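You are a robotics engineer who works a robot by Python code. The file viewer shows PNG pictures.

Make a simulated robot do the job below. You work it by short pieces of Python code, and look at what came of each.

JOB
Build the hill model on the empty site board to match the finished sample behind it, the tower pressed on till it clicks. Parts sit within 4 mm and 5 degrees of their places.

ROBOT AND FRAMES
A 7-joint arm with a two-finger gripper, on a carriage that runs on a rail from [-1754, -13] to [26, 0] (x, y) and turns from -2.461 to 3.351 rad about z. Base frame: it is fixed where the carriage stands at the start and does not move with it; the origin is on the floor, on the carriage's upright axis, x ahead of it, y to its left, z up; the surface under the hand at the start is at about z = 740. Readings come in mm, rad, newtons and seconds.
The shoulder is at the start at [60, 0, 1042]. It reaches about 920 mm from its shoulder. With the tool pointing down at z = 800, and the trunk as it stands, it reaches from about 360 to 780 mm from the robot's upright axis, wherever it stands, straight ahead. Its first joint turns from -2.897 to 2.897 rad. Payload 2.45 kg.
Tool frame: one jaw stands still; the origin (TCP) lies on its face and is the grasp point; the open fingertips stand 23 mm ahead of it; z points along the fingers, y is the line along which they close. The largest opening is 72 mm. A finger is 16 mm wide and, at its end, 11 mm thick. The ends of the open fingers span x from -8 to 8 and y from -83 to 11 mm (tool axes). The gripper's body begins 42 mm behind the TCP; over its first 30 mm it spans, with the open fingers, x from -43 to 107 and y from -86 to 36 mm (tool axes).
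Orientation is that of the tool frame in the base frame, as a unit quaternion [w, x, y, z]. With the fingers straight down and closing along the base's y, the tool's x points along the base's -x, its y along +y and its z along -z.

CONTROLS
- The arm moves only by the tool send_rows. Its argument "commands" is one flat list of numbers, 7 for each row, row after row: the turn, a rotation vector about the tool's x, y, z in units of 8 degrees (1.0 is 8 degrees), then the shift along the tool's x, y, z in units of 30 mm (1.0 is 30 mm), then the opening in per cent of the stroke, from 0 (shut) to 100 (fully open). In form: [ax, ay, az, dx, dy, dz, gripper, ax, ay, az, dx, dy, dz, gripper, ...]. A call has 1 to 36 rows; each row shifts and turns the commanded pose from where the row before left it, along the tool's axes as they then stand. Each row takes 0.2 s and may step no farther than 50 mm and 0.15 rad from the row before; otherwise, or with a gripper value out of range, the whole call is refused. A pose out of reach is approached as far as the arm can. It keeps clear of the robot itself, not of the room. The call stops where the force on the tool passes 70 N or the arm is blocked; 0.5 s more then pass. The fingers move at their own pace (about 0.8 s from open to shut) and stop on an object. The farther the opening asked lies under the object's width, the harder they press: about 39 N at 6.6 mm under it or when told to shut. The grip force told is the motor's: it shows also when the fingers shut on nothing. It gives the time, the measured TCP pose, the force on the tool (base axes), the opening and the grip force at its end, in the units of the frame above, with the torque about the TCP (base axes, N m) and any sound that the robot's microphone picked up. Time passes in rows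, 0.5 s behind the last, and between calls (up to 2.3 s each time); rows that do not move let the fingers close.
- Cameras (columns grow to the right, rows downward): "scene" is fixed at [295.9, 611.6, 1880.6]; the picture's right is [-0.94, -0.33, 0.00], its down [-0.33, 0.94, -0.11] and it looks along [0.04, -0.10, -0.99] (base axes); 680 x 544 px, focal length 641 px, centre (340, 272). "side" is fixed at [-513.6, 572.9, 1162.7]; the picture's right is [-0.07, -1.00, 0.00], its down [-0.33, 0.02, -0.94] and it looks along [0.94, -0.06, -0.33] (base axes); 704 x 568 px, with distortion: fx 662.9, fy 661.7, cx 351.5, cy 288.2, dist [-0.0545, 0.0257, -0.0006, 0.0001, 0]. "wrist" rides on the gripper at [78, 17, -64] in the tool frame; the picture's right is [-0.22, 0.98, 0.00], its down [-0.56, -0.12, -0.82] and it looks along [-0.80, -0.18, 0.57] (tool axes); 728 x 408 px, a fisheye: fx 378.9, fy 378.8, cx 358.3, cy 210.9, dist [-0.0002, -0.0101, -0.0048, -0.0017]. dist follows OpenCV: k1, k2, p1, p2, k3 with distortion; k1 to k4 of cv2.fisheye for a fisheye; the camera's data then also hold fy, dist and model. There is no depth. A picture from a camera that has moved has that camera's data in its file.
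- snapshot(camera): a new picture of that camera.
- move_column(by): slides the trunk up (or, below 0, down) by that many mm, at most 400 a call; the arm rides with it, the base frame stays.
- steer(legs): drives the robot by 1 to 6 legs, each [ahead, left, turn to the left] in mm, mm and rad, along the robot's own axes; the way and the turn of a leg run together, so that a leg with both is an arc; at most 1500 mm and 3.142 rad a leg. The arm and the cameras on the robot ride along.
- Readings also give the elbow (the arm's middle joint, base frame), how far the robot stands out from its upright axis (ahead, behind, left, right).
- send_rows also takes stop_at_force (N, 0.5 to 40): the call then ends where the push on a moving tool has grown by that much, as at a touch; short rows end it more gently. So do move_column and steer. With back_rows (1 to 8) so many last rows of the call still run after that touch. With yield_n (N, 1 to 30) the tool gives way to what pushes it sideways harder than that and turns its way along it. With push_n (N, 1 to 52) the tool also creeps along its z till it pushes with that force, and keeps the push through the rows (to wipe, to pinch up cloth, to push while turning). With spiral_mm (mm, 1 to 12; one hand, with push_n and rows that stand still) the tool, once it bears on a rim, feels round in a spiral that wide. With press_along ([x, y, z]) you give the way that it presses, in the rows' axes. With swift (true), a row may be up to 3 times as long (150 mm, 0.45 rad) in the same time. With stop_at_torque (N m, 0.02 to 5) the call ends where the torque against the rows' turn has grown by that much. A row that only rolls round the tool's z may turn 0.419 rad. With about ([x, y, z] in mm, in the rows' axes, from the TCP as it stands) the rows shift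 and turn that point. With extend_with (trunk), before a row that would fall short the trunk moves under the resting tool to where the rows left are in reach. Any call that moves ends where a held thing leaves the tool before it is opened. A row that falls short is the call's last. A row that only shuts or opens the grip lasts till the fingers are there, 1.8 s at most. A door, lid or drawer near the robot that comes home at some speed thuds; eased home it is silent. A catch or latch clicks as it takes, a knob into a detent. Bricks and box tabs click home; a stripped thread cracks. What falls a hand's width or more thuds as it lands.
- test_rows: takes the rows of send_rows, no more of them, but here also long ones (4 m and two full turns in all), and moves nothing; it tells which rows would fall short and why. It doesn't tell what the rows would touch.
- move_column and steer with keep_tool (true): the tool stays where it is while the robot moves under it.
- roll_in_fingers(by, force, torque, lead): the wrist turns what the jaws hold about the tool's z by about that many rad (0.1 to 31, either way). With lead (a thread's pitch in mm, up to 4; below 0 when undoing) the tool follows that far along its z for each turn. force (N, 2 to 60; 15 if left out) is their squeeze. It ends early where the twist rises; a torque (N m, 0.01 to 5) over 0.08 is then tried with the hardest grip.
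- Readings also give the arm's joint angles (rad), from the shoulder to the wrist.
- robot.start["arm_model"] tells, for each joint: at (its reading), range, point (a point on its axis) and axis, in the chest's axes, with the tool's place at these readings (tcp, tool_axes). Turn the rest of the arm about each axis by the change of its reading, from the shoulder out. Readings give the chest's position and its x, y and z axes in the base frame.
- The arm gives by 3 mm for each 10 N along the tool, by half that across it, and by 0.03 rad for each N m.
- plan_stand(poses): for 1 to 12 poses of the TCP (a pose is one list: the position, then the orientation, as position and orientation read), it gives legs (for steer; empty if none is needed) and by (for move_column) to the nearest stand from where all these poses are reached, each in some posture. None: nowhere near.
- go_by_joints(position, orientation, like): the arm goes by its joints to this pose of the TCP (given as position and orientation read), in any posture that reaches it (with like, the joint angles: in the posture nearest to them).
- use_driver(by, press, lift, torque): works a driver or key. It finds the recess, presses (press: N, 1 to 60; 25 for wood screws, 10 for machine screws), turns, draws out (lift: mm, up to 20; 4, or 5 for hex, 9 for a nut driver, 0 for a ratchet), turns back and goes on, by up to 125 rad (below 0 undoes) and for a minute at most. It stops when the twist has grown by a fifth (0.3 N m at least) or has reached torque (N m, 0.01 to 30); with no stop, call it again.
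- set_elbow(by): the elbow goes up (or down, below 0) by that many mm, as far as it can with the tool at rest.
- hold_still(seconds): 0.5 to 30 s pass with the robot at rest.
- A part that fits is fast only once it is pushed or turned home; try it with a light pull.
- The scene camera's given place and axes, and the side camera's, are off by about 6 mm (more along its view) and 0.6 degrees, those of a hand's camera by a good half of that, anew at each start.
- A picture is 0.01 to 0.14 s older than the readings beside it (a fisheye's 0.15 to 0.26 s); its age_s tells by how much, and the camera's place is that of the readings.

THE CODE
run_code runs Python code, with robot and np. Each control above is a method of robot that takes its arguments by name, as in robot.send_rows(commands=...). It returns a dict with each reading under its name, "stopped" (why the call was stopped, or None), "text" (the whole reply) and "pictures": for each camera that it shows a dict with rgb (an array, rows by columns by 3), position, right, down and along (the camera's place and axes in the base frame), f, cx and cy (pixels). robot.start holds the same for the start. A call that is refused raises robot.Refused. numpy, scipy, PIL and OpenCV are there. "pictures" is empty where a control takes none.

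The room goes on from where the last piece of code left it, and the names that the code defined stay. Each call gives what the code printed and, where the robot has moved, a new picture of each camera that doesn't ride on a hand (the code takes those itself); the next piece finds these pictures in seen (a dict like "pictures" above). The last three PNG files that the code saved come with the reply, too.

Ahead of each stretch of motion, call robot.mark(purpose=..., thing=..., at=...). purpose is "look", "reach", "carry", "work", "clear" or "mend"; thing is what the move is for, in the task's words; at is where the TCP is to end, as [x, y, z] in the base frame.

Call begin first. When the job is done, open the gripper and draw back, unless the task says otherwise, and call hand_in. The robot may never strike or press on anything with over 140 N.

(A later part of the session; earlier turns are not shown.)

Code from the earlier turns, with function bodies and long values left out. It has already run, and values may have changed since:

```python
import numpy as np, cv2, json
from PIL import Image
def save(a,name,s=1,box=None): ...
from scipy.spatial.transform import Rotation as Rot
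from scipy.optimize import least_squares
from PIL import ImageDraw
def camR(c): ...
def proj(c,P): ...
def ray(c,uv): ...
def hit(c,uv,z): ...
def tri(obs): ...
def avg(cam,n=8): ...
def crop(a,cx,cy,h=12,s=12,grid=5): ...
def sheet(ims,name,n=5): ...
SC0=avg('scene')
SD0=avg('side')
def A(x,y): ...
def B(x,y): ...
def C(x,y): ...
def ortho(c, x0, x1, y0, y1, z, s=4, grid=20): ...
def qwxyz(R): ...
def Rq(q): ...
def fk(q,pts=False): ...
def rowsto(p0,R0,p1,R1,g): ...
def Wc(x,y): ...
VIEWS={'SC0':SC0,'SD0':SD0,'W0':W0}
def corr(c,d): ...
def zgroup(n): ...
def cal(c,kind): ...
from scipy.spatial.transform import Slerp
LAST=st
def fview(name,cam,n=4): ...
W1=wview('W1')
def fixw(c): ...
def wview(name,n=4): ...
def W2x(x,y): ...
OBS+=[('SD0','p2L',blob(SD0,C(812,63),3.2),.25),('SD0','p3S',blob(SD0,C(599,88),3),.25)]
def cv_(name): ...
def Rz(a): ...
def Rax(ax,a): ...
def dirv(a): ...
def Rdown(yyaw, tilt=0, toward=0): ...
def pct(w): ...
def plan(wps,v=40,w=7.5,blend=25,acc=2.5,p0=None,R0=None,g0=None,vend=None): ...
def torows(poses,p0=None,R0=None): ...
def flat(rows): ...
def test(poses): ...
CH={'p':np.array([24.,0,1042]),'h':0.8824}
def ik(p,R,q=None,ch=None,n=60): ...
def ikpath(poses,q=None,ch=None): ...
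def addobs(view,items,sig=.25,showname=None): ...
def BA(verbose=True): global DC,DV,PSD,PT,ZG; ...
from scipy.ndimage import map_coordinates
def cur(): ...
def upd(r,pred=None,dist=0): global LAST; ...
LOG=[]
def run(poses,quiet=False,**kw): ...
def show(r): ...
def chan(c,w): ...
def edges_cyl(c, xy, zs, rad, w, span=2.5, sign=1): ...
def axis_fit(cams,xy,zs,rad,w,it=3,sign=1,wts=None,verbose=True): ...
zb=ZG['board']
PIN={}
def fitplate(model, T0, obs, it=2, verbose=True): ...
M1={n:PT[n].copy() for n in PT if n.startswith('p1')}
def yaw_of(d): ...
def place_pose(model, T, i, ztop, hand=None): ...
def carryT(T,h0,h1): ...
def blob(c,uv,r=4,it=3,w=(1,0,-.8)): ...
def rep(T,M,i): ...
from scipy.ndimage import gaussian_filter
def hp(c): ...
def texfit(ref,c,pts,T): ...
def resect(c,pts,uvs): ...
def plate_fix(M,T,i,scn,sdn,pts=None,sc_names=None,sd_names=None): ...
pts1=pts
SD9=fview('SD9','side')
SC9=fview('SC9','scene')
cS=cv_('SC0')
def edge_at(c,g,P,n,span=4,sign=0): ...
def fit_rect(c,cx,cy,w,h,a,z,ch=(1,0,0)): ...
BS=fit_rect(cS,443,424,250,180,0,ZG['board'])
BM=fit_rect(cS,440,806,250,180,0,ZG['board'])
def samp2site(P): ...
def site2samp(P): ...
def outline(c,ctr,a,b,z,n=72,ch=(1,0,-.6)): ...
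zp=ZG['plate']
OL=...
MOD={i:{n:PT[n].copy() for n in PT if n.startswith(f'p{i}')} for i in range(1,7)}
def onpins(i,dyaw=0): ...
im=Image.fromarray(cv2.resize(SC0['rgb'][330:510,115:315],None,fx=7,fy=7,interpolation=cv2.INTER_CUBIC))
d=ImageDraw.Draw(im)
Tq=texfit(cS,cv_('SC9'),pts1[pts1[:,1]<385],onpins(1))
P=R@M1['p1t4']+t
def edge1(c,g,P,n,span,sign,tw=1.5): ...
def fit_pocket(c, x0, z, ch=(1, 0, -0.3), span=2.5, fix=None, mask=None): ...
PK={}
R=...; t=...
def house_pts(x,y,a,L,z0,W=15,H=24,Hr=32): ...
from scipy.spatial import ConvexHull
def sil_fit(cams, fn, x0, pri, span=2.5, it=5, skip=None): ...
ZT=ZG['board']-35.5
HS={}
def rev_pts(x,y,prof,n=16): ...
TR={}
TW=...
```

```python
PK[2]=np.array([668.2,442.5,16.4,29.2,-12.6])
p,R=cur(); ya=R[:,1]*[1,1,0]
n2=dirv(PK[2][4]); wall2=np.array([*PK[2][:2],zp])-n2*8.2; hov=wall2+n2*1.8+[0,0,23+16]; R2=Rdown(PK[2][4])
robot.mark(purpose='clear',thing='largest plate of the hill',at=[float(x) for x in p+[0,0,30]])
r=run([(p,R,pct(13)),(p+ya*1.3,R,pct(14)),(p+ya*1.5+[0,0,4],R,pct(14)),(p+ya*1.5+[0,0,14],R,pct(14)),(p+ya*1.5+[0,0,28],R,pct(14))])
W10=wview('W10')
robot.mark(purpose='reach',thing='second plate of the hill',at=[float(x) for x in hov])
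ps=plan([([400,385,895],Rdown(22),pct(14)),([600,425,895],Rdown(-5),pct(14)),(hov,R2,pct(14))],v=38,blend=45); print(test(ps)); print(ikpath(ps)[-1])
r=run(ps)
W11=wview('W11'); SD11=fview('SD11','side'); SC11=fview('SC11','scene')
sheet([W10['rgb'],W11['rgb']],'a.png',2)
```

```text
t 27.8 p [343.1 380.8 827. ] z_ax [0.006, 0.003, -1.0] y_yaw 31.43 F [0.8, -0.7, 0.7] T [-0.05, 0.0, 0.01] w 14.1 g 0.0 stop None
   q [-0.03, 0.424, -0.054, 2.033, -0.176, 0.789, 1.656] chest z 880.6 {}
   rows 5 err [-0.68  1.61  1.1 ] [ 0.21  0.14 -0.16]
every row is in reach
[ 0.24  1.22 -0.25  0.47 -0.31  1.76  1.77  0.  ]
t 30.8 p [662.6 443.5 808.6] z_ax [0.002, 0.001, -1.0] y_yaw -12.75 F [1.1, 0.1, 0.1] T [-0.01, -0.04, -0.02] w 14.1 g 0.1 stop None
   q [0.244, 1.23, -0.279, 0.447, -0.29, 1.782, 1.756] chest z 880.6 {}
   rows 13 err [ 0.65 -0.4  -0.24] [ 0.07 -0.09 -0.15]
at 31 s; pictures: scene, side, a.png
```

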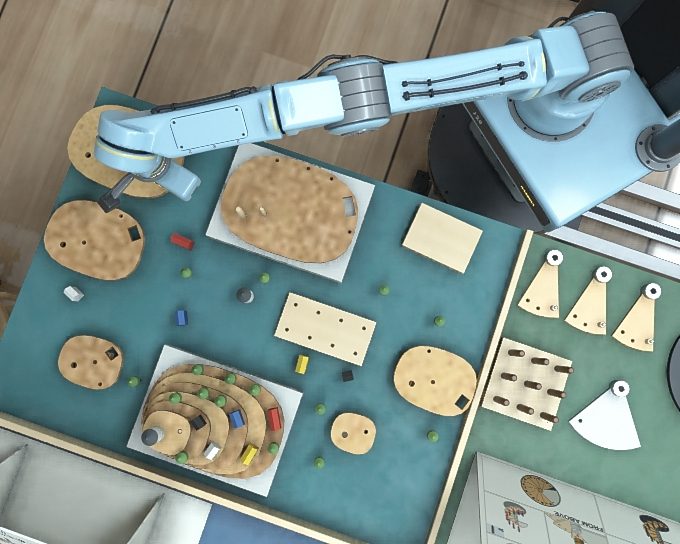

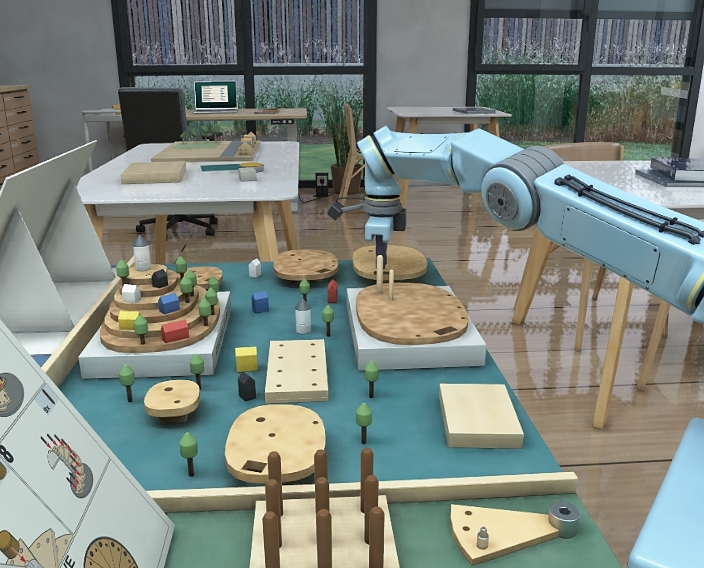

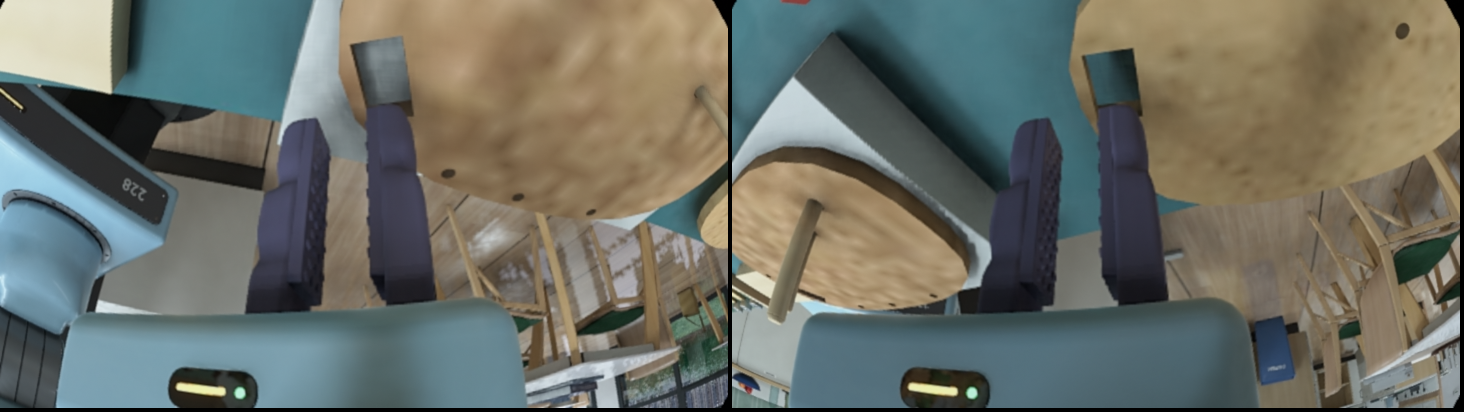

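```python
fmask=lambda u:(u[1]>100 and 360<u[0]<415)
c=cv_('W11'); x=fit_pocket(c,PK[2],zp,mask=fmask,fix=False); print(x,PK[2])
print('p2S',hit(c,blob(c,proj(c,MOD[2]['p2S'])[0],11),zp),MOD[2]['p2S'])
print('board corner',hit(c,(103.5,77.5),ZG['board']),PT['board_far_left'],hit(c,(102.5+.5,33),ZT))
TP={1:texfit(cS,cv_('SC11'),pts1[pts1[:,1]<385],onpins(1))}; rep(TP[1],M1,1)
print(fit_pocket(cv_('W10'),(347.7,386.5,16.4,34.2,30.4),ZG['board']+10,mask=fmask),fit_pocket(cv_('SC11'),(347.7,386.5,16.4,34.2,30.4),ZG['board']+10,ch=(1,0,-1)))
def box(x0,x1,y0,y1,z0,z1,d=4):
    g=[np.linspace(a,b,max(2,int((b-a)/d)+1)) for a,b in((x0,x1),(y0,y1),(z0,z1))]; P=np.stack(np.meshgrid(*g),-1).reshape(-1,3)
    return P[(P[:,0]==x0)|(P[:,0]==x1)|(P[:,1]==y0)|(P[:,1]==y1)|(P[:,2]==z0)|(P[:,2]==z1)]
def cyl(r,z0,z1,d=5,cx=0,cy=0):
    th=np.linspace(0,2*np.pi,max(8,int(2*np.pi*r/d)),endpoint=False); return np.array([[cx+r*np.cos(t),cy+r*np.sin(t),z] for z in np.linspace(z0,z1,max(2,int((z1-z0)/d)+1)) for t in th])
def sph(c,r,n=200):
    k=np.arange(n)+.5; ph=np.arccos(1-2*k/n); th=np.pi*(1+5**.5)*k; return np.array(c)+r*np.stack([np.cos(th)*np.sin(ph),np.sin(th)*np.sin(ph),np.cos(ph)],1)
cc=np.array([79.5,17,-66])-np.array([-.8,-.18,.57])*11
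HAND={'body':box(-22,22,-86,26,-76,-42),'dark':box(-43,-22,-20,20,-84,-46),'flange':cyl(37,-110,-80),'cam':np.vstack([sph(cc,21,120),np.linspace([36,8,-90],cc,8)]),'block':cyl(43,-180,-120,7),'drum':sph([0,0,-181.6],58,400)}
def fingers(w): 
    f=np.vstack([box(-8,8,0,11,8,23,2),box(-8,8,0,13,-6,8,2),box(-8,8,0,15,-42,-6,3)]); return {'fix':f,'mov':f*[1,-1,1]-[0,w,0]}
def armpts(q):
    t,R,P,Ax=fk(q,True); Rc=Rz(np.degrees(CH['h'])); W=lambda X:X@Rc.T+CH['p']-[0,0,1.4]
    a=Ax[4]; u=Ax[3]; v=np.cross(a,u); fore=P[5]+cyl(42,-300,-40,8)@np.stack([u,v,a],0)
    a=Ax[2]; v=np.cross(a,u); up=P[1]+cyl(52,100,380,10)@np.stack([u,v,a],0); el=P[3]+cyl(52,-62,62,10)@np.stack([a,v,u],0)
    return {'fore':W(fore),'upper':W(up),'elbow':W(el)}
def robotpts(p,R,w,q=None):
    D={k:v@R.T+p for k,v in {**HAND,**fingers(w)}.items()}
    if q is not None: D.update(armpts(q))
    return D
def overlay(c,D,box_,s):
    im=Image.fromarray(cv2.resize(c['rgb'][box_[1]:box_[3],box_[0]:box_[2]],None,fx=s,fy=s,interpolation=cv2.INTER_CUBIC)); d=ImageDraw.Draw(im)
    for k,P in D.items():
        uv=(proj(c,P)-box_[:2]+.5)*s; h=uv[ConvexHull(uv).vertices]; d.line([tuple(u) for u in h]+[tuple(h[0])],fill=(255,0,0))
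    return np.array(im)
D=robotpts(*cur(),14,np.array(LAST['joint angles']))
Image.fromarray(np.vstack([overlay(cv_('SC11'),D,(80,20,560,220),3),overlay(cv_('SD11'),D,(320,110,680,290),4)])).save('a.png')
```

```text
[668.94 445.79  16.14  29.2  -13.43] [668.2 442.5  16.4  29.2 -12.6]
p2S [[780.77 438.1  769.84]] [781.3  435.82 769.88]
board corner [[587.24 503.02 775.55]] [566.89 513.95 775.54] [[568.94 514.05 740.05]]
  tex [ 0.56 -0.64  0.33] corr 0.98
[0.   0.   6.12] [array([  0.18,  -0.45, 785.51]), array([  0.33,  -0.61, 785.58])]
[347.33 386.97  16.83  34.2   30.72] [348.37 385.78  16.46  33.7   30.48]
at 31 s; pictures: a.png
```

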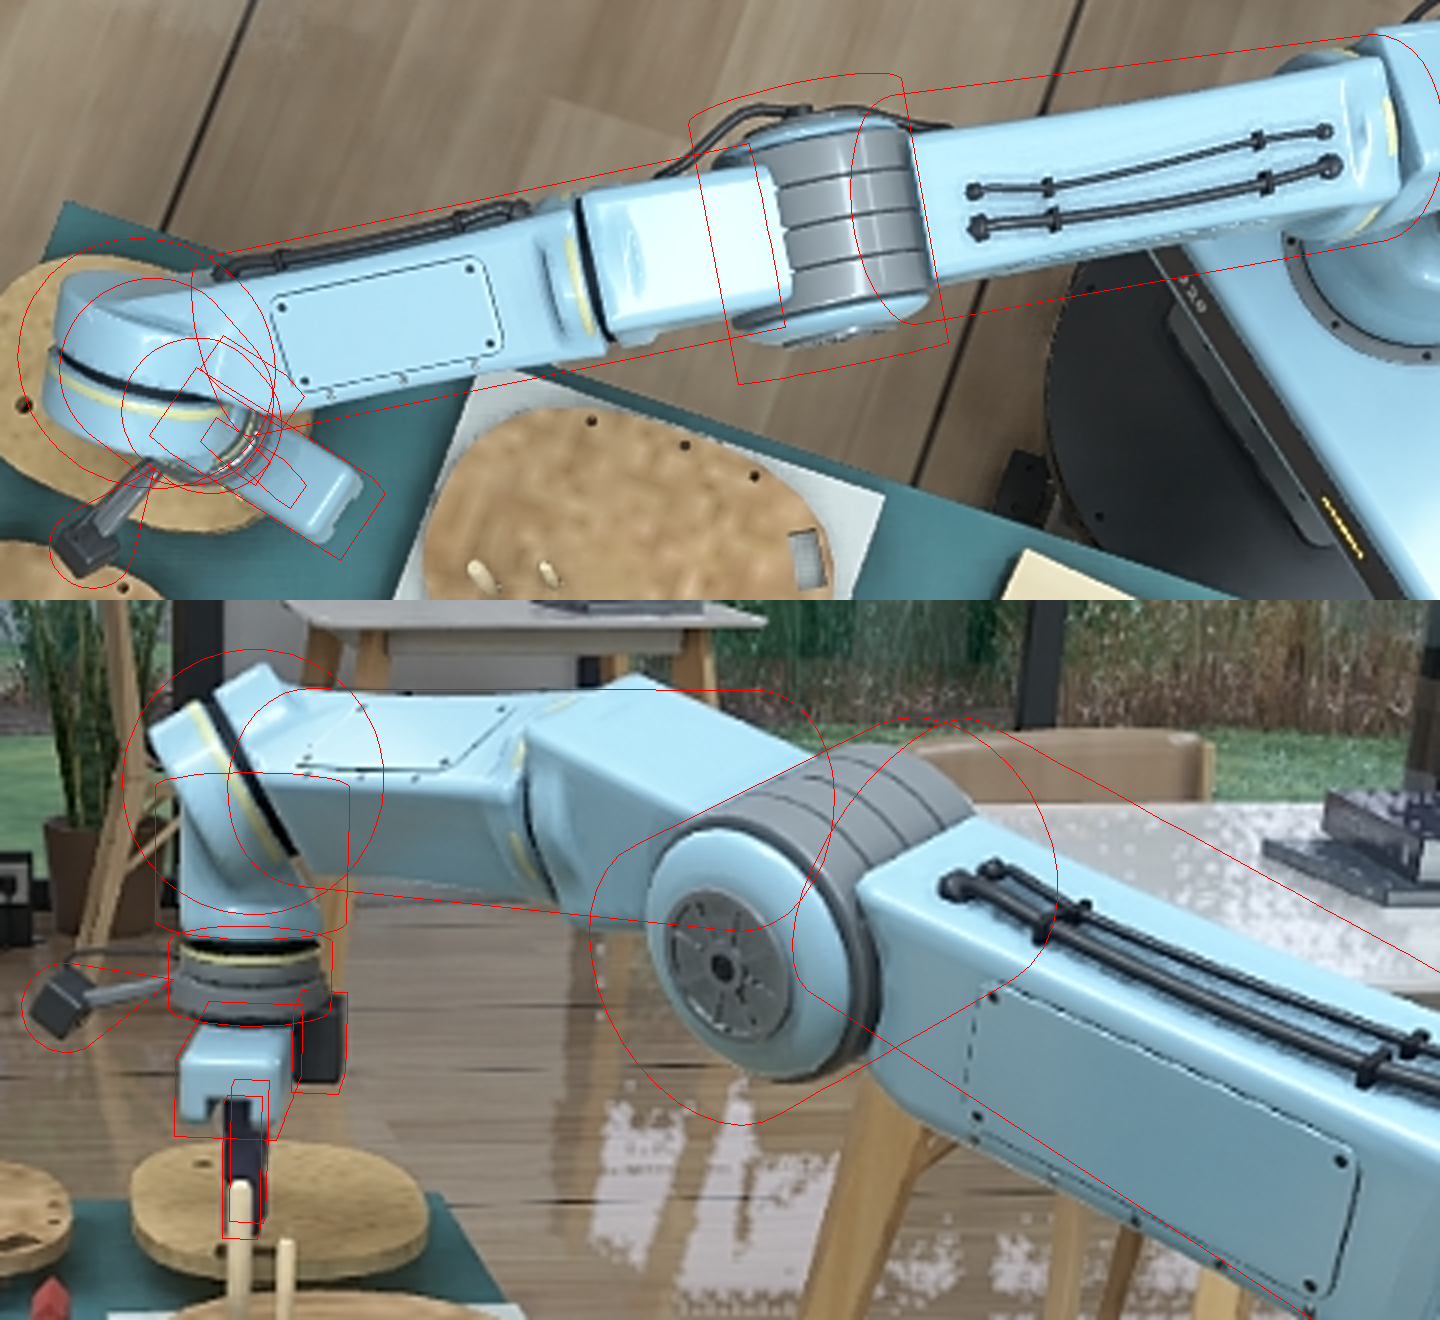

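```python
def armpts(q):
    t,R,P,Ax=fk(q,True); Rc=Rz(np.degrees(CH['h'])); W=lambda X:X@Rc.T+CH['p']-[0,0,1.4]
    a=Ax[4]; u=Ax[3]; v=np.cross(a,u); fore=P[5]+cyl(43,-230,-40,8)@np.stack([u,v,a],0)
    e=P[5]-a*220-P[3]; l=np.linalg.norm(e); e/=l; f2=P[3]+cyl(46,0,l,8)@np.stack([u,np.cross(e,u),e],0)
    a=Ax[2]; v=np.cross(a,u); e=P[3]-P[1]; e/=np.linalg.norm(e); up=P[1]+cyl(55,100,380,10)@np.stack([u,np.cross(e,u),e],0); el=P[3]+cyl(45,-52,52,10)@np.stack([a,v,u],0)
    return {'fore':W(np.vstack([fore,f2])),'upper':W(up),'elbow':W(el)}
def rect_c(x,z): return np.array([[x[0],x[1],z]+dirv(x[4])*a*x[2]/2+dirv(x[4]+90)*b*x[3]/2 for a,b in((-1,-1),(1,-1),(1,1),(-1,1))])
def resect(c,pts,uvs,sig,rs=.006):
    # true camera = given camera moved by d (base axes) and turned about the TCP
    def mk(x):
        Q=Rot.from_rotvec(x[3:]).as_matrix(); c2=dict(c); c2['position']=c['tp']+x[:3]+Q@(np.array(c['position'])-c['tp']); c2['right'],c2['down'],c2['along']=camR(c)@Q.T; return c2
    s=least_squares(lambda x:np.concatenate([((proj(mk(x),pts)-uvs)/np.array(sig)[:,None]).ravel(),x[:3]/3,x[3:]/rs]),np.zeros(6),loss='soft_l1')
    print('  hand off by',s.x[:3],np.degrees(s.x[3:]),'res',(proj(mk(s.x),pts)-uvs).round(1).ravel().tolist()); return s.x,mk(s.x)
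ims=[crop(W11['rgb'],*u,12,12) for u in ((103,33),(65,77),(44,320),(85,205))]; sheet(ims,'a.png',4)
bc=np.array([BS[0],BS[1],0])+dirv(BS[4])*125+dirv(BS[4]+90)*90
pts=np.vstack([rect_c(PK[2],zp),MOD[2]['p2S'],bc+[0,0,ZT],bc+[0,0,ZG['board']]])
uvs=np.vstack([proj(c,rect_c(x,zp)),blob(c,proj(c,MOD[2]['p2S'])[0],11),(102.6,32.6),(62.5,76)])
dx,c2=resect(c,pts,uvs,[1.5,1.5,1.5,1.5,.7,1,2])
```

```text
hand off by [ 0.06 -1.56  2.04] [ 0.14  0.41 -0.06] res [1.0, 0.3, 0.8, 0.0, -0.3, 1.6, 0.2, 2.0, -0.2, -0.3, -0.3, -3.5, -1.2, 0.8]
at 31 s; pictures: a.png
```

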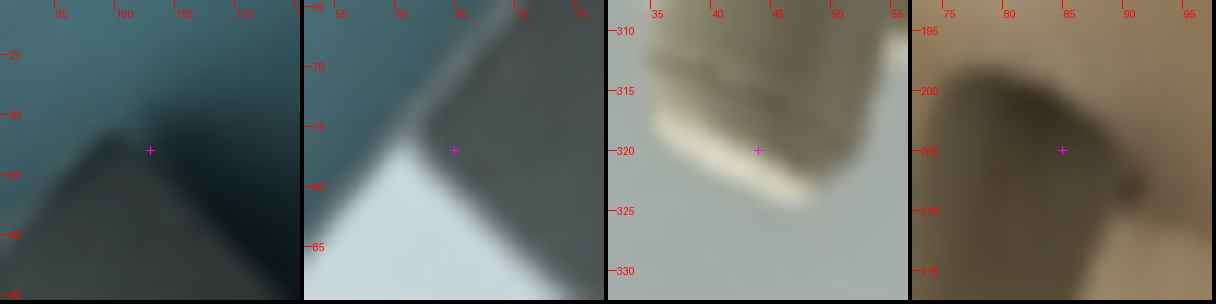

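```python
uvs[5]=(100,30.7); uvs[6]=(61.2,75.5)
dx,c2=resect(c,pts,uvs,[1.5,1.5,1.5,1.5,.7,.7,.7])
x2=fit_pocket(c2,PK[2],zp,mask=fmask); print(x2, hit(c2,(42.3,320.3),850.5),PIN)
n2=dirv(x2[4]); wall2=np.array([*x2[:2],zp])-n2*x2[2]/2
pg=wall2+n2*1.8+[0,0,23-9.8]-dx[:3]; R2=Rot.from_rotvec(-dx[3:]*.5).as_matrix()@Rdown(x2[4]); print(pg,cur()[0])
robot.mark(purpose='reach',thing='second plate of the hill',at=[float(x) for x in pg])
r=run(plan([(pg+[0,0,13],R2,pct(14)),(pg,R2,pct(14),5)],v=8,blend=4),stop_at_force=5)
W12=wview('W12')
if not r['stopped']:
    pg2=pg-n2*1.4; r=run([(pg2,R2,pct(9)),(pg2,R2,0),(pg2,R2,0)]); W13=wview('W13')
    sheet([W12['rgb'][:260,200:],W13['rgb'][:260,200:]],'a.png',2)
```

```text
hand off by [-0.12 -1.93  1.76] [0.12 0.26 0.13] res [0.7, 0.1, 0.6, -0.2, -0.2, 1.1, 0.0, 1.4, -0.2, -0.3, 1.1, -2.2, -1.3, 0.7]
[668.27 442.97  16.41  29.2  -13.24] [[523.44 465.36 850.5 ]] {'pinL': array([513.53, 462.93]), 'pinS': array([480.52, 447.63])}
[662.16 446.37 781.27] [662.31 443.68 808.71]
t 32.6 p [661.6 445.1 780.9] z_ax [0.002, 0.001, -1.0] y_yaw -13.24 F [-0.5, -0.2, -0.2] T [0.03, 0.02, 0.0] w 14.1 g 0.0 stop None
   q [0.234, 1.232, -0.267, 0.527, -0.25, 1.676, 1.806] chest z 880.6 {}
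   rows 7 err [-0.56 -1.27 -0.37] [0.13 0.04 0.07]
t 34.0 p [660.6 446.8 783.1] z_ax [0.004, -0.002, -1.0] y_yaw -13.23 F [-0.9, 1.0, 0.4] T [0.03, 0.02, 0.0] w 5.0 g 37.2 stop None
   q [0.232, 1.236, -0.271, 0.517, -0.257, 1.686, 1.806] chest z 880.6 {'mean force': [0.1, 0.11, 0.15]}
   rows 3 err [-0.19  0.11  1.83] [-0.05 -0.1   0.07]
at 34 s; pictures: scene, side, a.png
```

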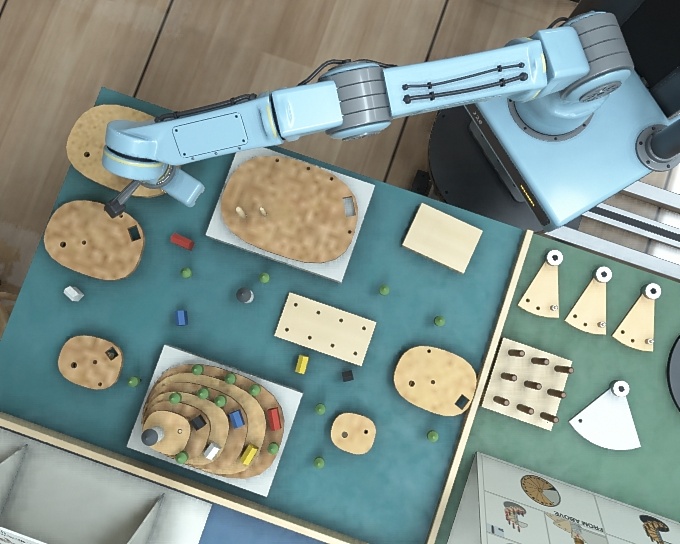

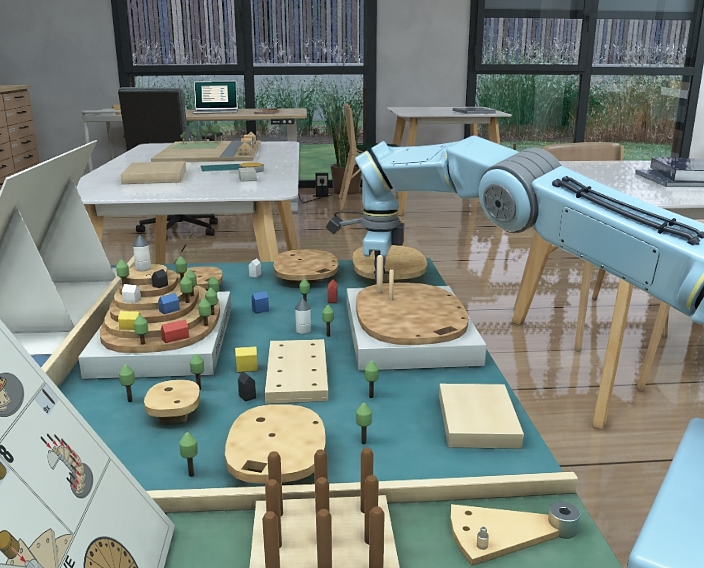

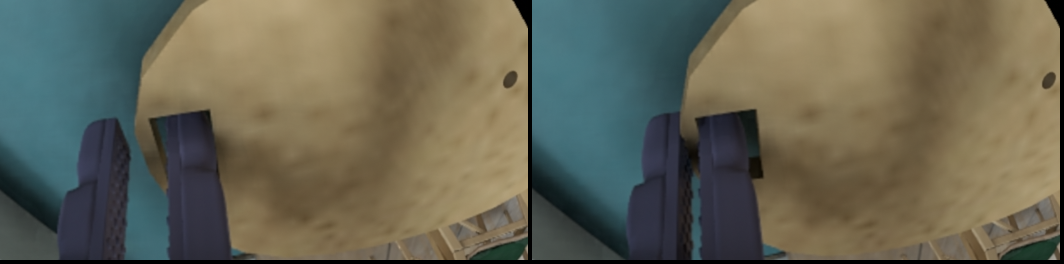

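```python
for v in ('W11','W12','W13'):
    c=cv_(v); print(v,c['tp'],yaw_of(c['tR'][:,1]))
    x=fit_pocket(c,(666 if v=='W12' else 668.5,445.5,16.4,29.2,-13.2),zp,mask=lambda u:(u[1]>(100 if v=='W11' else 118) and 362<u[0]<425),fix=True); print('  ',x,hit(c,blob(c,proj(c,MOD[2]['p2S'])[0] if v=='W11' else (711,79) if v=='W12' else (716,80),11),zp))
for v in ('W3','W4','W5'):
    c=cv_(v); print(v,c['tp'],fit_pocket(c,PK[1],zp,mask=lambda u:(u[1]>100 and 362<u[0]<420),fix=True))
ims=[]
for v in ('W12','W13','W4'):
    c=cv_(v); ims.append(overlay(c,{'p':rect_c(x2 if v!='W4' else PK[1],zp),**{k:P[np.abs((P-c['tp'])@c['tR'][:,2]-15)<9] for k,P in robotpts(c['tp'],c['tR'],5 if v=='W13' else 14).items() if k in('fix','mov')}},(270,70,450,200),3))
sheet(ims,'a.png',3)
for l in LOG[-5:]: print(l[0][0],l[1]['position'],l[1]['joint angles'],(Rz(np.degrees(CH['h']))@fk(np.array(l[1]['joint angles']))[0]+l[1]['chest position']))
```

```text
W11 [662.31 443.68 808.71] -12.683233421149449
   [668.86 445.81  16.38  29.2  -13.63] [[780.77 438.1  769.84]]
W12 [661.94 445.88 781.13] -13.277676193375989
   [667.46 444.88  16.42  29.2  -12.88] [[779.21 438.55 769.84]]
W13 [660.73 446.72 781.85] -13.282380410350116
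   [669.86 443.56  16.4   29.2  -13.68] [[783.47 436.61 769.84]]
W3 [ 71.9 349.  820.2] [ 77.55 352.49  16.44  34.22  24.11]
W4 [ 74.  346.2 781.6] [ 77.69 353.31  16.41  34.22  24.21]
W5 [ 71.  345.9 783.8] [ 78.51 353.23  16.41  34.24  23.71]
[340.62 379.21 798.29] [342.5, 378.4, 797.9] [-0.024, 0.471, -0.045, 2.066, -0.15, 0.695, 1.682] [342.27 379.21 798.58]
[343.78 379.19 825.9 ] [343.1, 380.8, 827.0] [-0.03, 0.424, -0.054, 2.033, -0.176, 0.789, 1.656] [344.3  380.75 826.53]
[661.95 443.9  808.84] [662.6, 443.5, 808.6] [0.244, 1.23, -0.279, 0.447, -0.29, 1.782, 1.756] [663.48 444.13 807.39]
[662.16 446.37 781.27] [661.6, 445.1, 780.9] [0.234, 1.232, -0.267, 0.527, -0.25, 1.676, 1.806] [661.29 446.1  780.25]
[660.79 446.69 781.27] [660.6, 446.8, 783.1] [0.232, 1.236, -0.271, 0.517, -0.257, 1.686, 1.806] [661.29 446.58 780.69]
at 34 s; pictures: a.png
```

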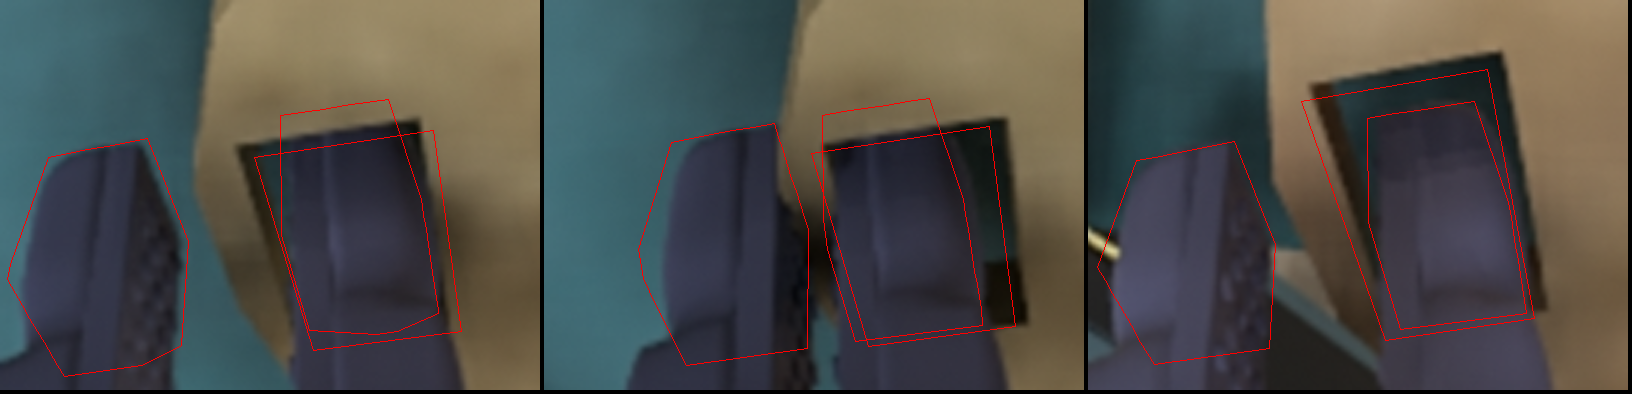

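```python
ims=[crop(VIEWS[v]['rgb'],*u,9,16,5) for v,u in (('W1',(166,151)),('W1',(187,177.5)),('W3',(304,121)),('W3',(318,150)),('W11',(316,119)),('W11',(330,149)),('W11',(366,108.5)),('W1',(366,108.5)),('W13',(347,113)),('W6',(343,114)))]
sheet(ims,'a.png',5)
c=cv_('W1')
for w_ in (71.9,18.4,14.1,6.1,5.0): print(w_,proj(cal(W1,'wrist'),W1['tp']+np.array([[8,-w_,23],[-8,-w_,23],[8,0,23]])@W1['tR'].T).ravel())
```

```text
71.9 [169.1  150.19 190.84 177.05 362.59 108.84]
18.4 [305.03 119.18 319.75 153.04 362.59 108.84]
14.1 [318.11 116.69 331.82 151.06 362.59 108.84]
6.1 [343.08 112.16 354.77 147.41 362.59 108.84]
5.0 [346.58 111.56 357.96 146.92 362.59 108.84]
at 34 s; pictures: a.png
```

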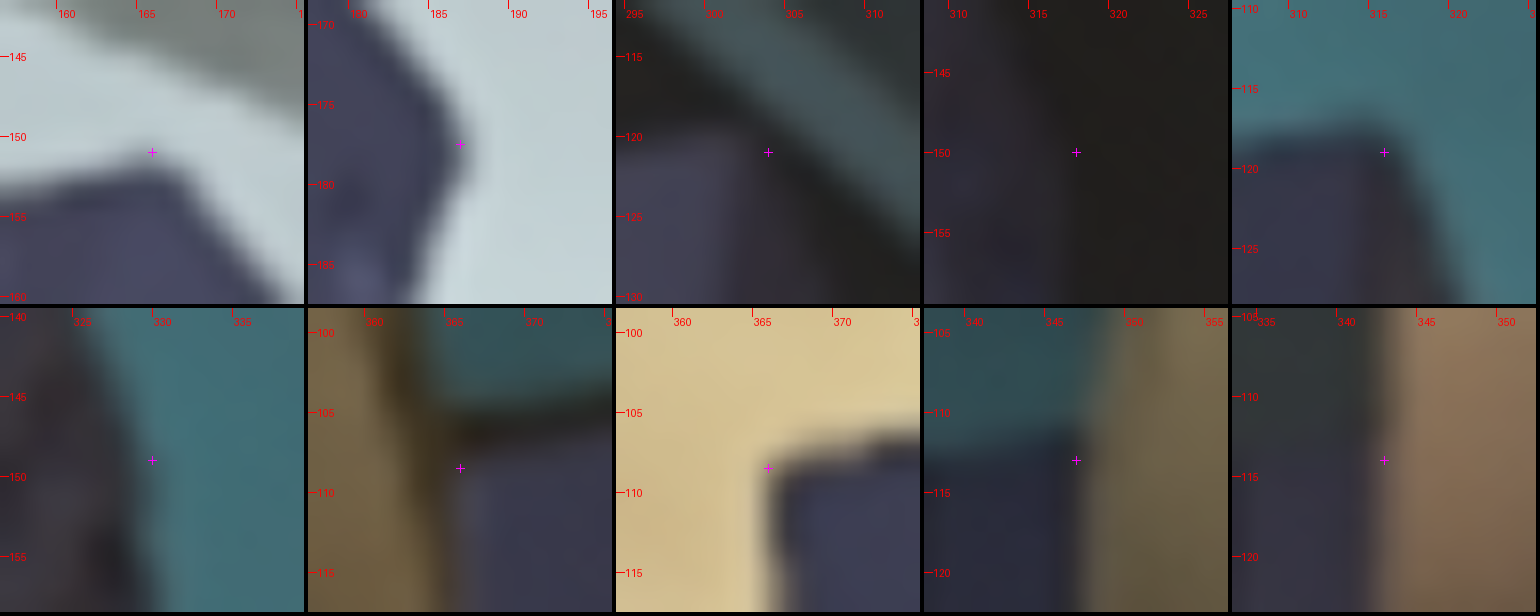

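```python
def toolcam(c):
    c2=dict(c); c2['position']=c['tR'].T@(np.array(c['position'])-c['tp']); c2['right'],c2['down'],c2['along']=camR(c)@c['tR']; return c2
CT=toolcam(cal(W1,'wrist')); print(CT['position'])
def tv(view): c=dict(CT); c['rgb']=VIEWS[view]['rgb']; return c
sheet([ortho(tv(v),-25,35,-22,25,z,8,5) for v,z in (('W5',13),('W13',13),('W12',13))],'a.png',3)
```

```text
[ 81.1   14.92 -66.23]
at 34 s; pictures: a.png
```

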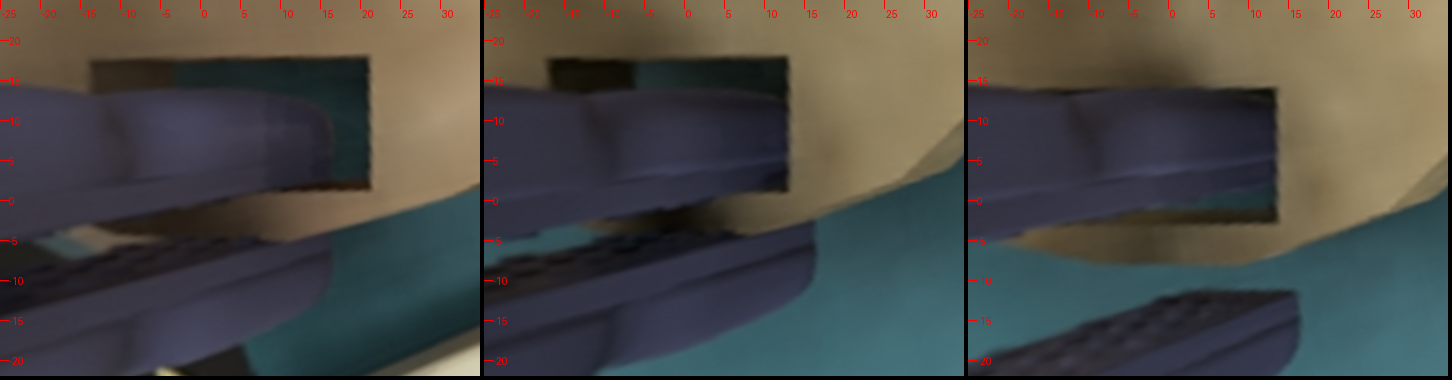

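```python
from scipy.spatial import cKDTree
from matplotlib.path import Path as MPath
```

```text
Traceback (most recent call last):
  File "code34", line 3, in <module>
    from matplotlib.path import Path as MPath
ModuleNotFoundError: No module named 'matplotlib'
at 34 s; pictures: none, as the robot has not moved
```

```python
from scipy.spatial import cKDTree
def dense(O,d=2):
    Q=[]
    for a,b in zip(O,np.roll(O,-1,0)): n=max(1,int(np.linalg.norm(b-a)/d)); Q+=[a+(b-a)*k/n for k in range(n)]
    return np.array(Q)
def inside(O,P):
    hv=ConvexHull(O[:,:2]).equations; return (P[:,:2]@hv[:,:2].T+hv[:,2]).max(1)
class Prism:
    def __init__(s,O,z0,z1): s.eq=ConvexHull(np.array(O)[:,:2]).equations; s.z0,s.z1=z0,z1; s.lo,s.hi=np.min(O,0)[:2],np.max(O,0)[:2]
    def dist(s,P):
        m=((P[:,:2]>s.lo-45)&(P[:,:2]<s.hi+45)).all(1)&(P[:,2]<s.z1+45)
        if not m.any(): return 45.
        P=P[m]; a=(P[:,:2]@s.eq[:,:2].T+s.eq[:,2]).max(1); b=np.maximum(P[:,2]-s.z1,s.z0-P[:,2])
        return float(min(45,np.where((a>0)&(b>0),np.hypot(a,b),np.maximum(a,b)).min()))
def circ(x,y,r): return rev_pts(x,y,[(r,0)],12)
def rect(x,y,w,h,a): return rect_c((x,y,w,h,a),0)
HL={'red':33,'yellow':28,'blue':24,'white':20,'black':17}
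HS['blue']=np.array([559.5,663.3,115,24,15,25,35])
ENV={'table':Prism(rect(450,615,800,600,.5),600,ZT),'site':Prism(rect(*BS),ZT,zb),'sample':Prism(rect(*BM),ZT,zb),'rack':Prism(rect(318,599,160,80,.5),ZT,756),'divider':Prism(rect(36,615,12,600,.5),ZT,765),'back':Prism(rect(450,925,800,14,.5),ZT,770),
'pinL':Prism(circ(*PIN['pinL'],5),zb,851),'pinS':Prism(circ(*PIN['pinS'],3.5),zb,837.5),'tower':Prism(circ(*TW[:2],12.5),ZT,796)}
for i in range(1,7):
    R,t=onpins(i); ENV[f's{i}']=Prism(site2samp(OL[i]@R.T+t),zb,zb+10*i)
    if i>1:
        c_=OL[i].mean(0); e=np.ptp(OL[i],axis=0); ENV[f'b{i}']=Prism(rect(c_[0],c_[1],e[0]*.5,e[1]*.5,0),ZT,760)
    if i>2: ENV[f'p{i}']=Prism(OL[i],760,770)
    for n,P in MOD[i].items():
        if 't' in n: Q=site2samp(R@P+t); ENV['s'+n]=Prism(circ(*Q[:2],9),zb,Q[2]+42)
    if i<6: Q=site2samp(R@[*PK[i][:2],zp]+t); ENV[f'sh{i}']=Prism(circ(*Q[:2],17),zb,Q[2]+25)
ENV['stower']=Prism(circ(*site2samp(np.append(PIN['pinL'],0))[:2],13),zb,892)
ENV['h1']=Prism(OL[1]@TP[1][0].T+TP[1][1],zb,zb+10)
for k,x in HS.items(): ENV[k]=Prism(rect(x[0],x[1],HL[k],15,x[2]),ZT,775)
for k,x in TR.items(): ENV['t'+k]=Prism(circ(x[0],x[1],9),ZT,792)
def clear(D,ignore=(),n=4):
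    out=[]
    for k,P in D.items():
        for e,pr in ENV.items():
            if e in ignore or (k,e) in ignore: continue
            d=pr.dist(P)
            if d<45: out.append((round(d,1),k,e))
    return sorted(out)[:n]
def plate_in_tool(i,xc,ztop,yw=1.2):
    n=dirv(PK[i][4]); w=np.array([*PK[i][:2],zp])-n*8.2; Rt=Rdown(PK[i][4]); return Rt.T,np.array([xc,yw,ztop])-Rt.T@w
G2=plate_in_tool(2,-2,12); rim=dense(OL[2],3)@G2[0].T+G2[1]; blade=np.vstack([rim,rim+[0,0,10]])
SH=np.array([23.5,0,880.6])+60*dirv(np.degrees(CH['h']))
def wdist(p,R): return np.linalg.norm(p-181.6*R[:,2]-SH)
def hoeR(al,lam,roll):
    z=dirv(al); y=np.array([0,0,-1.]); R=np.stack([np.cross(y,z),y,z],1)   # plate hangs straight down
    return Rax(dirv(al-90),lam)@Rax(z,roll)@R
def hoe_pose(xy,al,lam,roll,h=11):
    R=hoeR(al,lam,roll); P=rim@R.T; m=P[:,2]<P[:,2].min()+9; low=np.array([*((P[m].min(0)+P[m].max(0))/2)[:2],P[:,2].min()]); low[:2]+=dirv(al)[:2]*((P[P[:,2].argmin()]-low)@dirv(al))
    return np.array([xy[0],xy[1],ZT+h])-low,R
print(hoeR(0,0,45)[:,1])
res=[]
for al in (5,15,25):
  for lam in (6,10,14):
    for roll in (20,35,50):
        yb=694; xw=max((house_pts(*HS['white'][:3],20,ZT)-[0,yb,ZT+11])@(hoeR(al,lam,roll)[:,2])/hoeR(al,lam,roll)[0,2])
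        p,R=hoe_pose((xw+6,yb),al,lam,roll); cl=[]
        for x_ in (xw+6,735,715,695): cl+=clear({'b':blade@R.T+hoe_pose((x_,yb),al,lam,roll)[0]},('white','table'),1)
        w=p-181.6*R[:,2]; print(al,lam,roll,'x0 %.0f'%xw,'wrist',w.round(),'d %.0f'%wdist(p,R),min(cl))
```

```text
[ 0.    0.71 -0.71]
5 6 20 x0 766 wrist [564. 635. 924.] d 775 (-1.2, 'b', 'p5')
5 6 35 x0 766 wrist [568. 605. 911.] d 755 (1.4, 'b', 'p5')
5 6 50 x0 766 wrist [573. 576. 888.] d 736 (1.1, 'b', 'p3')
5 10 20 x0 767 wrist [553. 634. 909.] d 766 (-1.2, 'b', 'p5')
5 10 35 x0 767 wrist [558. 604. 895.] d 747 (1.3, 'b', 'p5')
5 10 50 x0 767 wrist [564. 576. 874.] d 730 (1.1, 'b', 'p3')
5 14 20 x0 768 wrist [544. 633. 893.] d 759 (-1.2, 'b', 'p5')
5 14 35 x0 768 wrist [550. 604. 880.] d 741 (1.3, 'b', 'p5')
5 14 50 x0 768 wrist [557. 575. 858.] d 725 (1.0, 'b', 'p3')
15 6 20 x0 766 wrist [577. 599. 924.] d 757 (-0.3, 'b', 'p5')
15 6 35 x0 766 wrist [586. 571. 911.] d 742 (1.0, 'b', 'p5')
15 6 50 x0 766 wrist [595. 544. 888.] d 730 (2.0, 'b', 'p3')
15 10 20 x0 767 wrist [566. 596. 909.] d 747 (0.1, 'b', 'p3')
15 10 35 x0 767 wrist [576. 568. 895.] d 733 (1.5, 'b', 'p5')
15 10 50 x0 767 wrist [588. 541. 874.] d 722 (1.6, 'b', 'p3')
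15 14 20 x0 768 wrist [557. 594. 893.] d 738 (-0.2, 'b', 'p3')
15 14 35 x0 768 wrist [568. 566. 880.] d 726 (1.8, 'b', 'p5')
15 14 50 x0 768 wrist [581. 539. 858.] d 716 (1.3, 'b', 'p3')
25 6 20 x0 765 wrist [595. 567. 924.] d 747 (-0.3, 'b', 'p5')
25 6 35 x0 765 wrist [609. 541. 911.] d 738 (1.6, 'b', 'p5')
25 6 50 x0 765 wrist [624. 515. 888.] d 732 (3.1, 'b', 'p3')
25 10 20 x0 766 wrist [586. 562. 909.] d 736 (0.3, 'b', 'p5')
25 10 35 x0 766 wrist [601. 536. 895.] d 728 (2.3, 'b', 'p5')
25 10 50 x0 766 wrist [616. 511. 874.] d 724 (2.6, 'b', 'p3')
25 14 20 x0 767 wrist [577. 558. 893.] d 726 (0.7, 'b', 'p5')
25 14 35 x0 767 wrist [593. 532. 880.] d 720 (2.9, 'b', 'p5')
25 14 50 x0 767 wrist [610. 508. 858.] d 717 (2.1, 'b', 'p3')
at 34 s; pictures: none, as the robot has not moved
```

```python
qn=np.array(LAST['joint angles'])
def lane(al,lam,roll,h,xs):
    out=[]
    for x_ in xs:
        best=None
        for yb in np.arange(664,712,2.):
            p,R=hoe_pose((x_,yb),al,lam,roll,h); P=blade@R.T+p; P=P[P[:,2]<800]; d=min(ENV[e].dist(P) for e in('p3','p5','b3','b5'))
            if best is None or d>best[0]: best=(round(d,1),yb)
        out.append(best)
    return out
for al,lam,roll,h in [(30,8,35,13),(30,8,45,13),(35,8,35,13),(35,8,45,13),(40,9,35,13),(35,8,40,15),(40,10,25,15),(45,11,35,13),(30,9,40,15)]:
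    ln=lane(al,lam,roll,h,(770,745,720,695,670)); yb=ln[0][1]
    R=hoeR(al,lam,roll); xw=max((house_pts(*HS['white'][:3],20,ZT)-[0,yb,ZT+h])@R[:,2]/R[0,2]); p,R=hoe_pose((xw+6,yb),al,lam,roll,h)
    q,e=ik(p,R,np.array([0.1,1.3,0,.5,0,-.6,0]),n=200)
    print((al,lam,roll,h),[(a,int(b)) for a,b in ln],'x0 %.0f'%xw,'d %.0f'%wdist(p,R),'wz %.0f'%(p-181.6*R[:,2])[2],clear(robotpts(p,R,5,q),n=1))
```

```text
(30, 8, 35, 13) [(17.9, 706), (10.1, 698), (6.7, 694), (5.6, 692), (8.1, 688)] x0 758 d 737 wz 905 [(18.2, 'fore', 'pinL')]
(30, 8, 45, 13) [(20.0, 710), (11.3, 702), (7.6, 698), (6.5, 694), (8.8, 692)] x0 756 d 735 wz 891 [(9.4, 'fore', 'pinL')]
(35, 8, 35, 13) [(18.1, 702), (10.8, 698), (7.1, 694), (6.6, 692), (9.5, 690)] x0 759 d 738 wz 905 [(21.1, 'fore', 'pinL')]
(35, 8, 45, 13) [(19.6, 708), (11.9, 702), (8.0, 696), (7.3, 694), (9.3, 692)] x0 755 d 739 wz 891 [(14.5, 'fore', 'pinL')]
(40, 9, 35, 13) [(18.8, 700), (12.2, 696), (8.2, 694), (8.2, 692), (11.1, 692)] x0 759 d 740 wz 901 [(12.2, 'fore', 'pinL')]
(35, 8, 40, 15) [(19.9, 706), (13.2, 700), (8.9, 696), (8.4, 692), (10.6, 690)] x0 756 d 738 wz 901 [(19.7, 'fore', 'pinL')]
(40, 10, 25, 15) [(18.7, 702), (11.3, 698), (8.4, 694), (7.6, 692), (11.1, 692)] x0 757 d 736 wz 909 [(25.0, 'fore', 'pinL')]
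(45, 11, 35, 13) [(20.1, 700), (13.4, 696), (10.3, 694), (10.1, 692), (13.4, 694)] x0 758 d 742 wz 893 [(40.5, 'fore', 'pinL')]
(30, 9, 40, 15) [(20.1, 708), (12.2, 700), (8.6, 696), (7.4, 694), (10.0, 690)] x0 757 d 733 wz 897 [(18.3, 'fore', 'pinL')]
at 34 s; pictures: none, as the robot has not moved
```

```python
def planW(wps,**kw):
    # like plan, but the wrist's centre runs along the straight pieces
    p0,R0=cur(); ps=plan([(np.array(x[0])-181.6*x[1][:,2],)+tuple(x[1:]) for x in wps],p0=p0-181.6*R0[:,2],R0=R0,**kw)
    return [(p+181.6*R[:,2],R,g) for p,R,g in ps]
def fromW(w,R): return np.array(w,float)+181.6*R[:,2]
def check(ps,held=None,ignore=(),w=None,every=1,n=2):
    Q=ikpath(ps)
    for i in list(range(0,len(ps)-1,every))+[len(ps)-1]:
        p,R,g=ps[i]; D=robotpts(p,R,w if w is not None else g*.72,Q[i,:7])
        if held is not None: D['held']=held@R.T+p
        print(i,p.round(),'d %.0f'%wdist(p,R),Q[i].round(2),clear(D,ignore,n))
p,R=cur()
pH,RH=hoe_pose((773,694),30,11,33,11); wH=pH-181.6*RH[:,2]; print(pH,wH,wdist(pH,RH))
xw=max((house_pts(*HS['white'][:3],20,ZT)-[0,694,ZT+11])@RH[:,2]/RH[0,2]); print(xw)
RA=hoeR(30,19,33); pA=fromW(wH+[-6,-6,14],RA)
Rm=Slerp([0,1],Rot.from_matrix([R,RA]))(.5).as_matrix()
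ps=planW([(p+[-4,-3,22],R,0,10),(fromW([590,470,1010],Rm),Rm,0),(pA,RA,0)],v=22,w=6,blend=[10,60])
check(ps,blade,every=2); print(test(ps))
```

```text
[766.68 611.48 928.59] [612.3  522.35 893.94] 728.019300892091
765.8996924407799
0 [660. 446. 788.] d 724 [ 0.23  1.21 -0.27  0.55 -0.25  1.67  1.81  0.  ] [(21.3, 'held', 'b2'), (25.3, 'fix', 'table')]
2 [654. 447. 803.] d 722 [ 0.22  1.18 -0.26  0.58 -0.24  1.68  1.82  0.  ] [(28.1, 'held', 'b2'), (32.5, 'held', 'p3')]
4 [637. 475. 810.] d 718 [ 0.22  1.14 -0.21  0.64 -0.12  1.61  1.94  0.  ] [(3.2, 'held', 'b2'), (20.1, 'held', 'p3')]
6 [621. 507. 820.] d 713 [ 0.23  1.11 -0.15  0.7   0.03  1.51  2.07  0.  ] [(-9.9, 'held', 'b2'), (6.5, 'held', 'table')]
8 [608. 538. 835.] d 709 [ 0.23  1.08 -0.09  0.75  0.18  1.4   2.19  0.  ] [(-9.9, 'held', 'b2'), (-4.1, 'held', 'table')]
10 [600. 567. 855.] d 704 [ 0.24  1.05 -0.03  0.79  0.34  1.28  2.3   0.  ] [(-9.5, 'held', 'table'), (0.7, 'held', 'b2')]
12 [596. 593. 877.] d 700 [0.25 1.03 0.03 0.83 0.51 1.15 2.39 0.  ] [(-9.0, 'held', 'table'), (-4.5, 'held', 'p3')]
14 [596. 615. 903.] d 696 [0.26 1.01 0.09 0.87 0.68 1.01 2.45 0.  ] [(-6.6, 'held', 'red'), (-4.8, 'held', 'p3')]
16 [601. 632. 927.] d 693 [0.28 1.   0.17 0.9  0.87 0.87 2.48 0.  ] [(-4.6, 'held', 'p3'), (-2.6, 'held', 'tG')]
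18 [613. 646. 946.] d 692 [0.31 1.01 0.26 0.9  1.07 0.73 2.47 0.  ] [(-4.6, 'held', 'p3'), (12.4, 'held', 'b3')]
20 [631. 655. 959.] d 694 [0.34 1.05 0.38 0.88 1.29 0.6  2.39 0.  ] [(-4.6, 'held', 'p3'), (16.0, 'held', 'b3')]
22 [653. 658. 968.] d 698 [0.38 1.1  0.53 0.85 1.56 0.49 2.21 0.  ] [(5.0, 'held', 'p3'), (27.3, 'held', 'table')]
24 [675. 656. 975.] d 702 [0.4  1.16 0.64 0.82 1.92 0.45 1.91 0.  ] [(18.1, 'held', 'white'), (19.6, 'held', 'p3')]
26 [697. 648. 979.] d 706 [0.39 1.2  0.64 0.77 2.28 0.51 1.66 0.  ] [(14.1, 'held', 'white'), (31.7, 'held', 'p3')]
28 [719. 636. 979.] d 710 [0.36 1.23 0.62 0.73 2.55 0.61 1.51 0.  ] [(16.5, 'held', 'white'), (36.6, 'held', 'p5')]
30 [739. 620. 975.] d 715 [0.35 1.27 0.62 0.67 2.75 0.71 1.4  0.  ] [(21.3, 'held', 'white'), (42.9, 'held', 'p3')]
32 [753. 605. 968.] d 719 [0.34 1.31 0.67 0.62 2.86 0.79 1.31 0.  ] [(25.5, 'held', 'white'), (43.1, 'held', 'p3')]
33 [755. 602. 967.] d 720 [0.34 1.32 0.7  0.61 2.86 0.8  1.29 0.  ] [(26.2, 'held', 'white'), (42.1, 'fore', 'pinL')]
every row is in reach
at 34 s; pictures: scene, side
```

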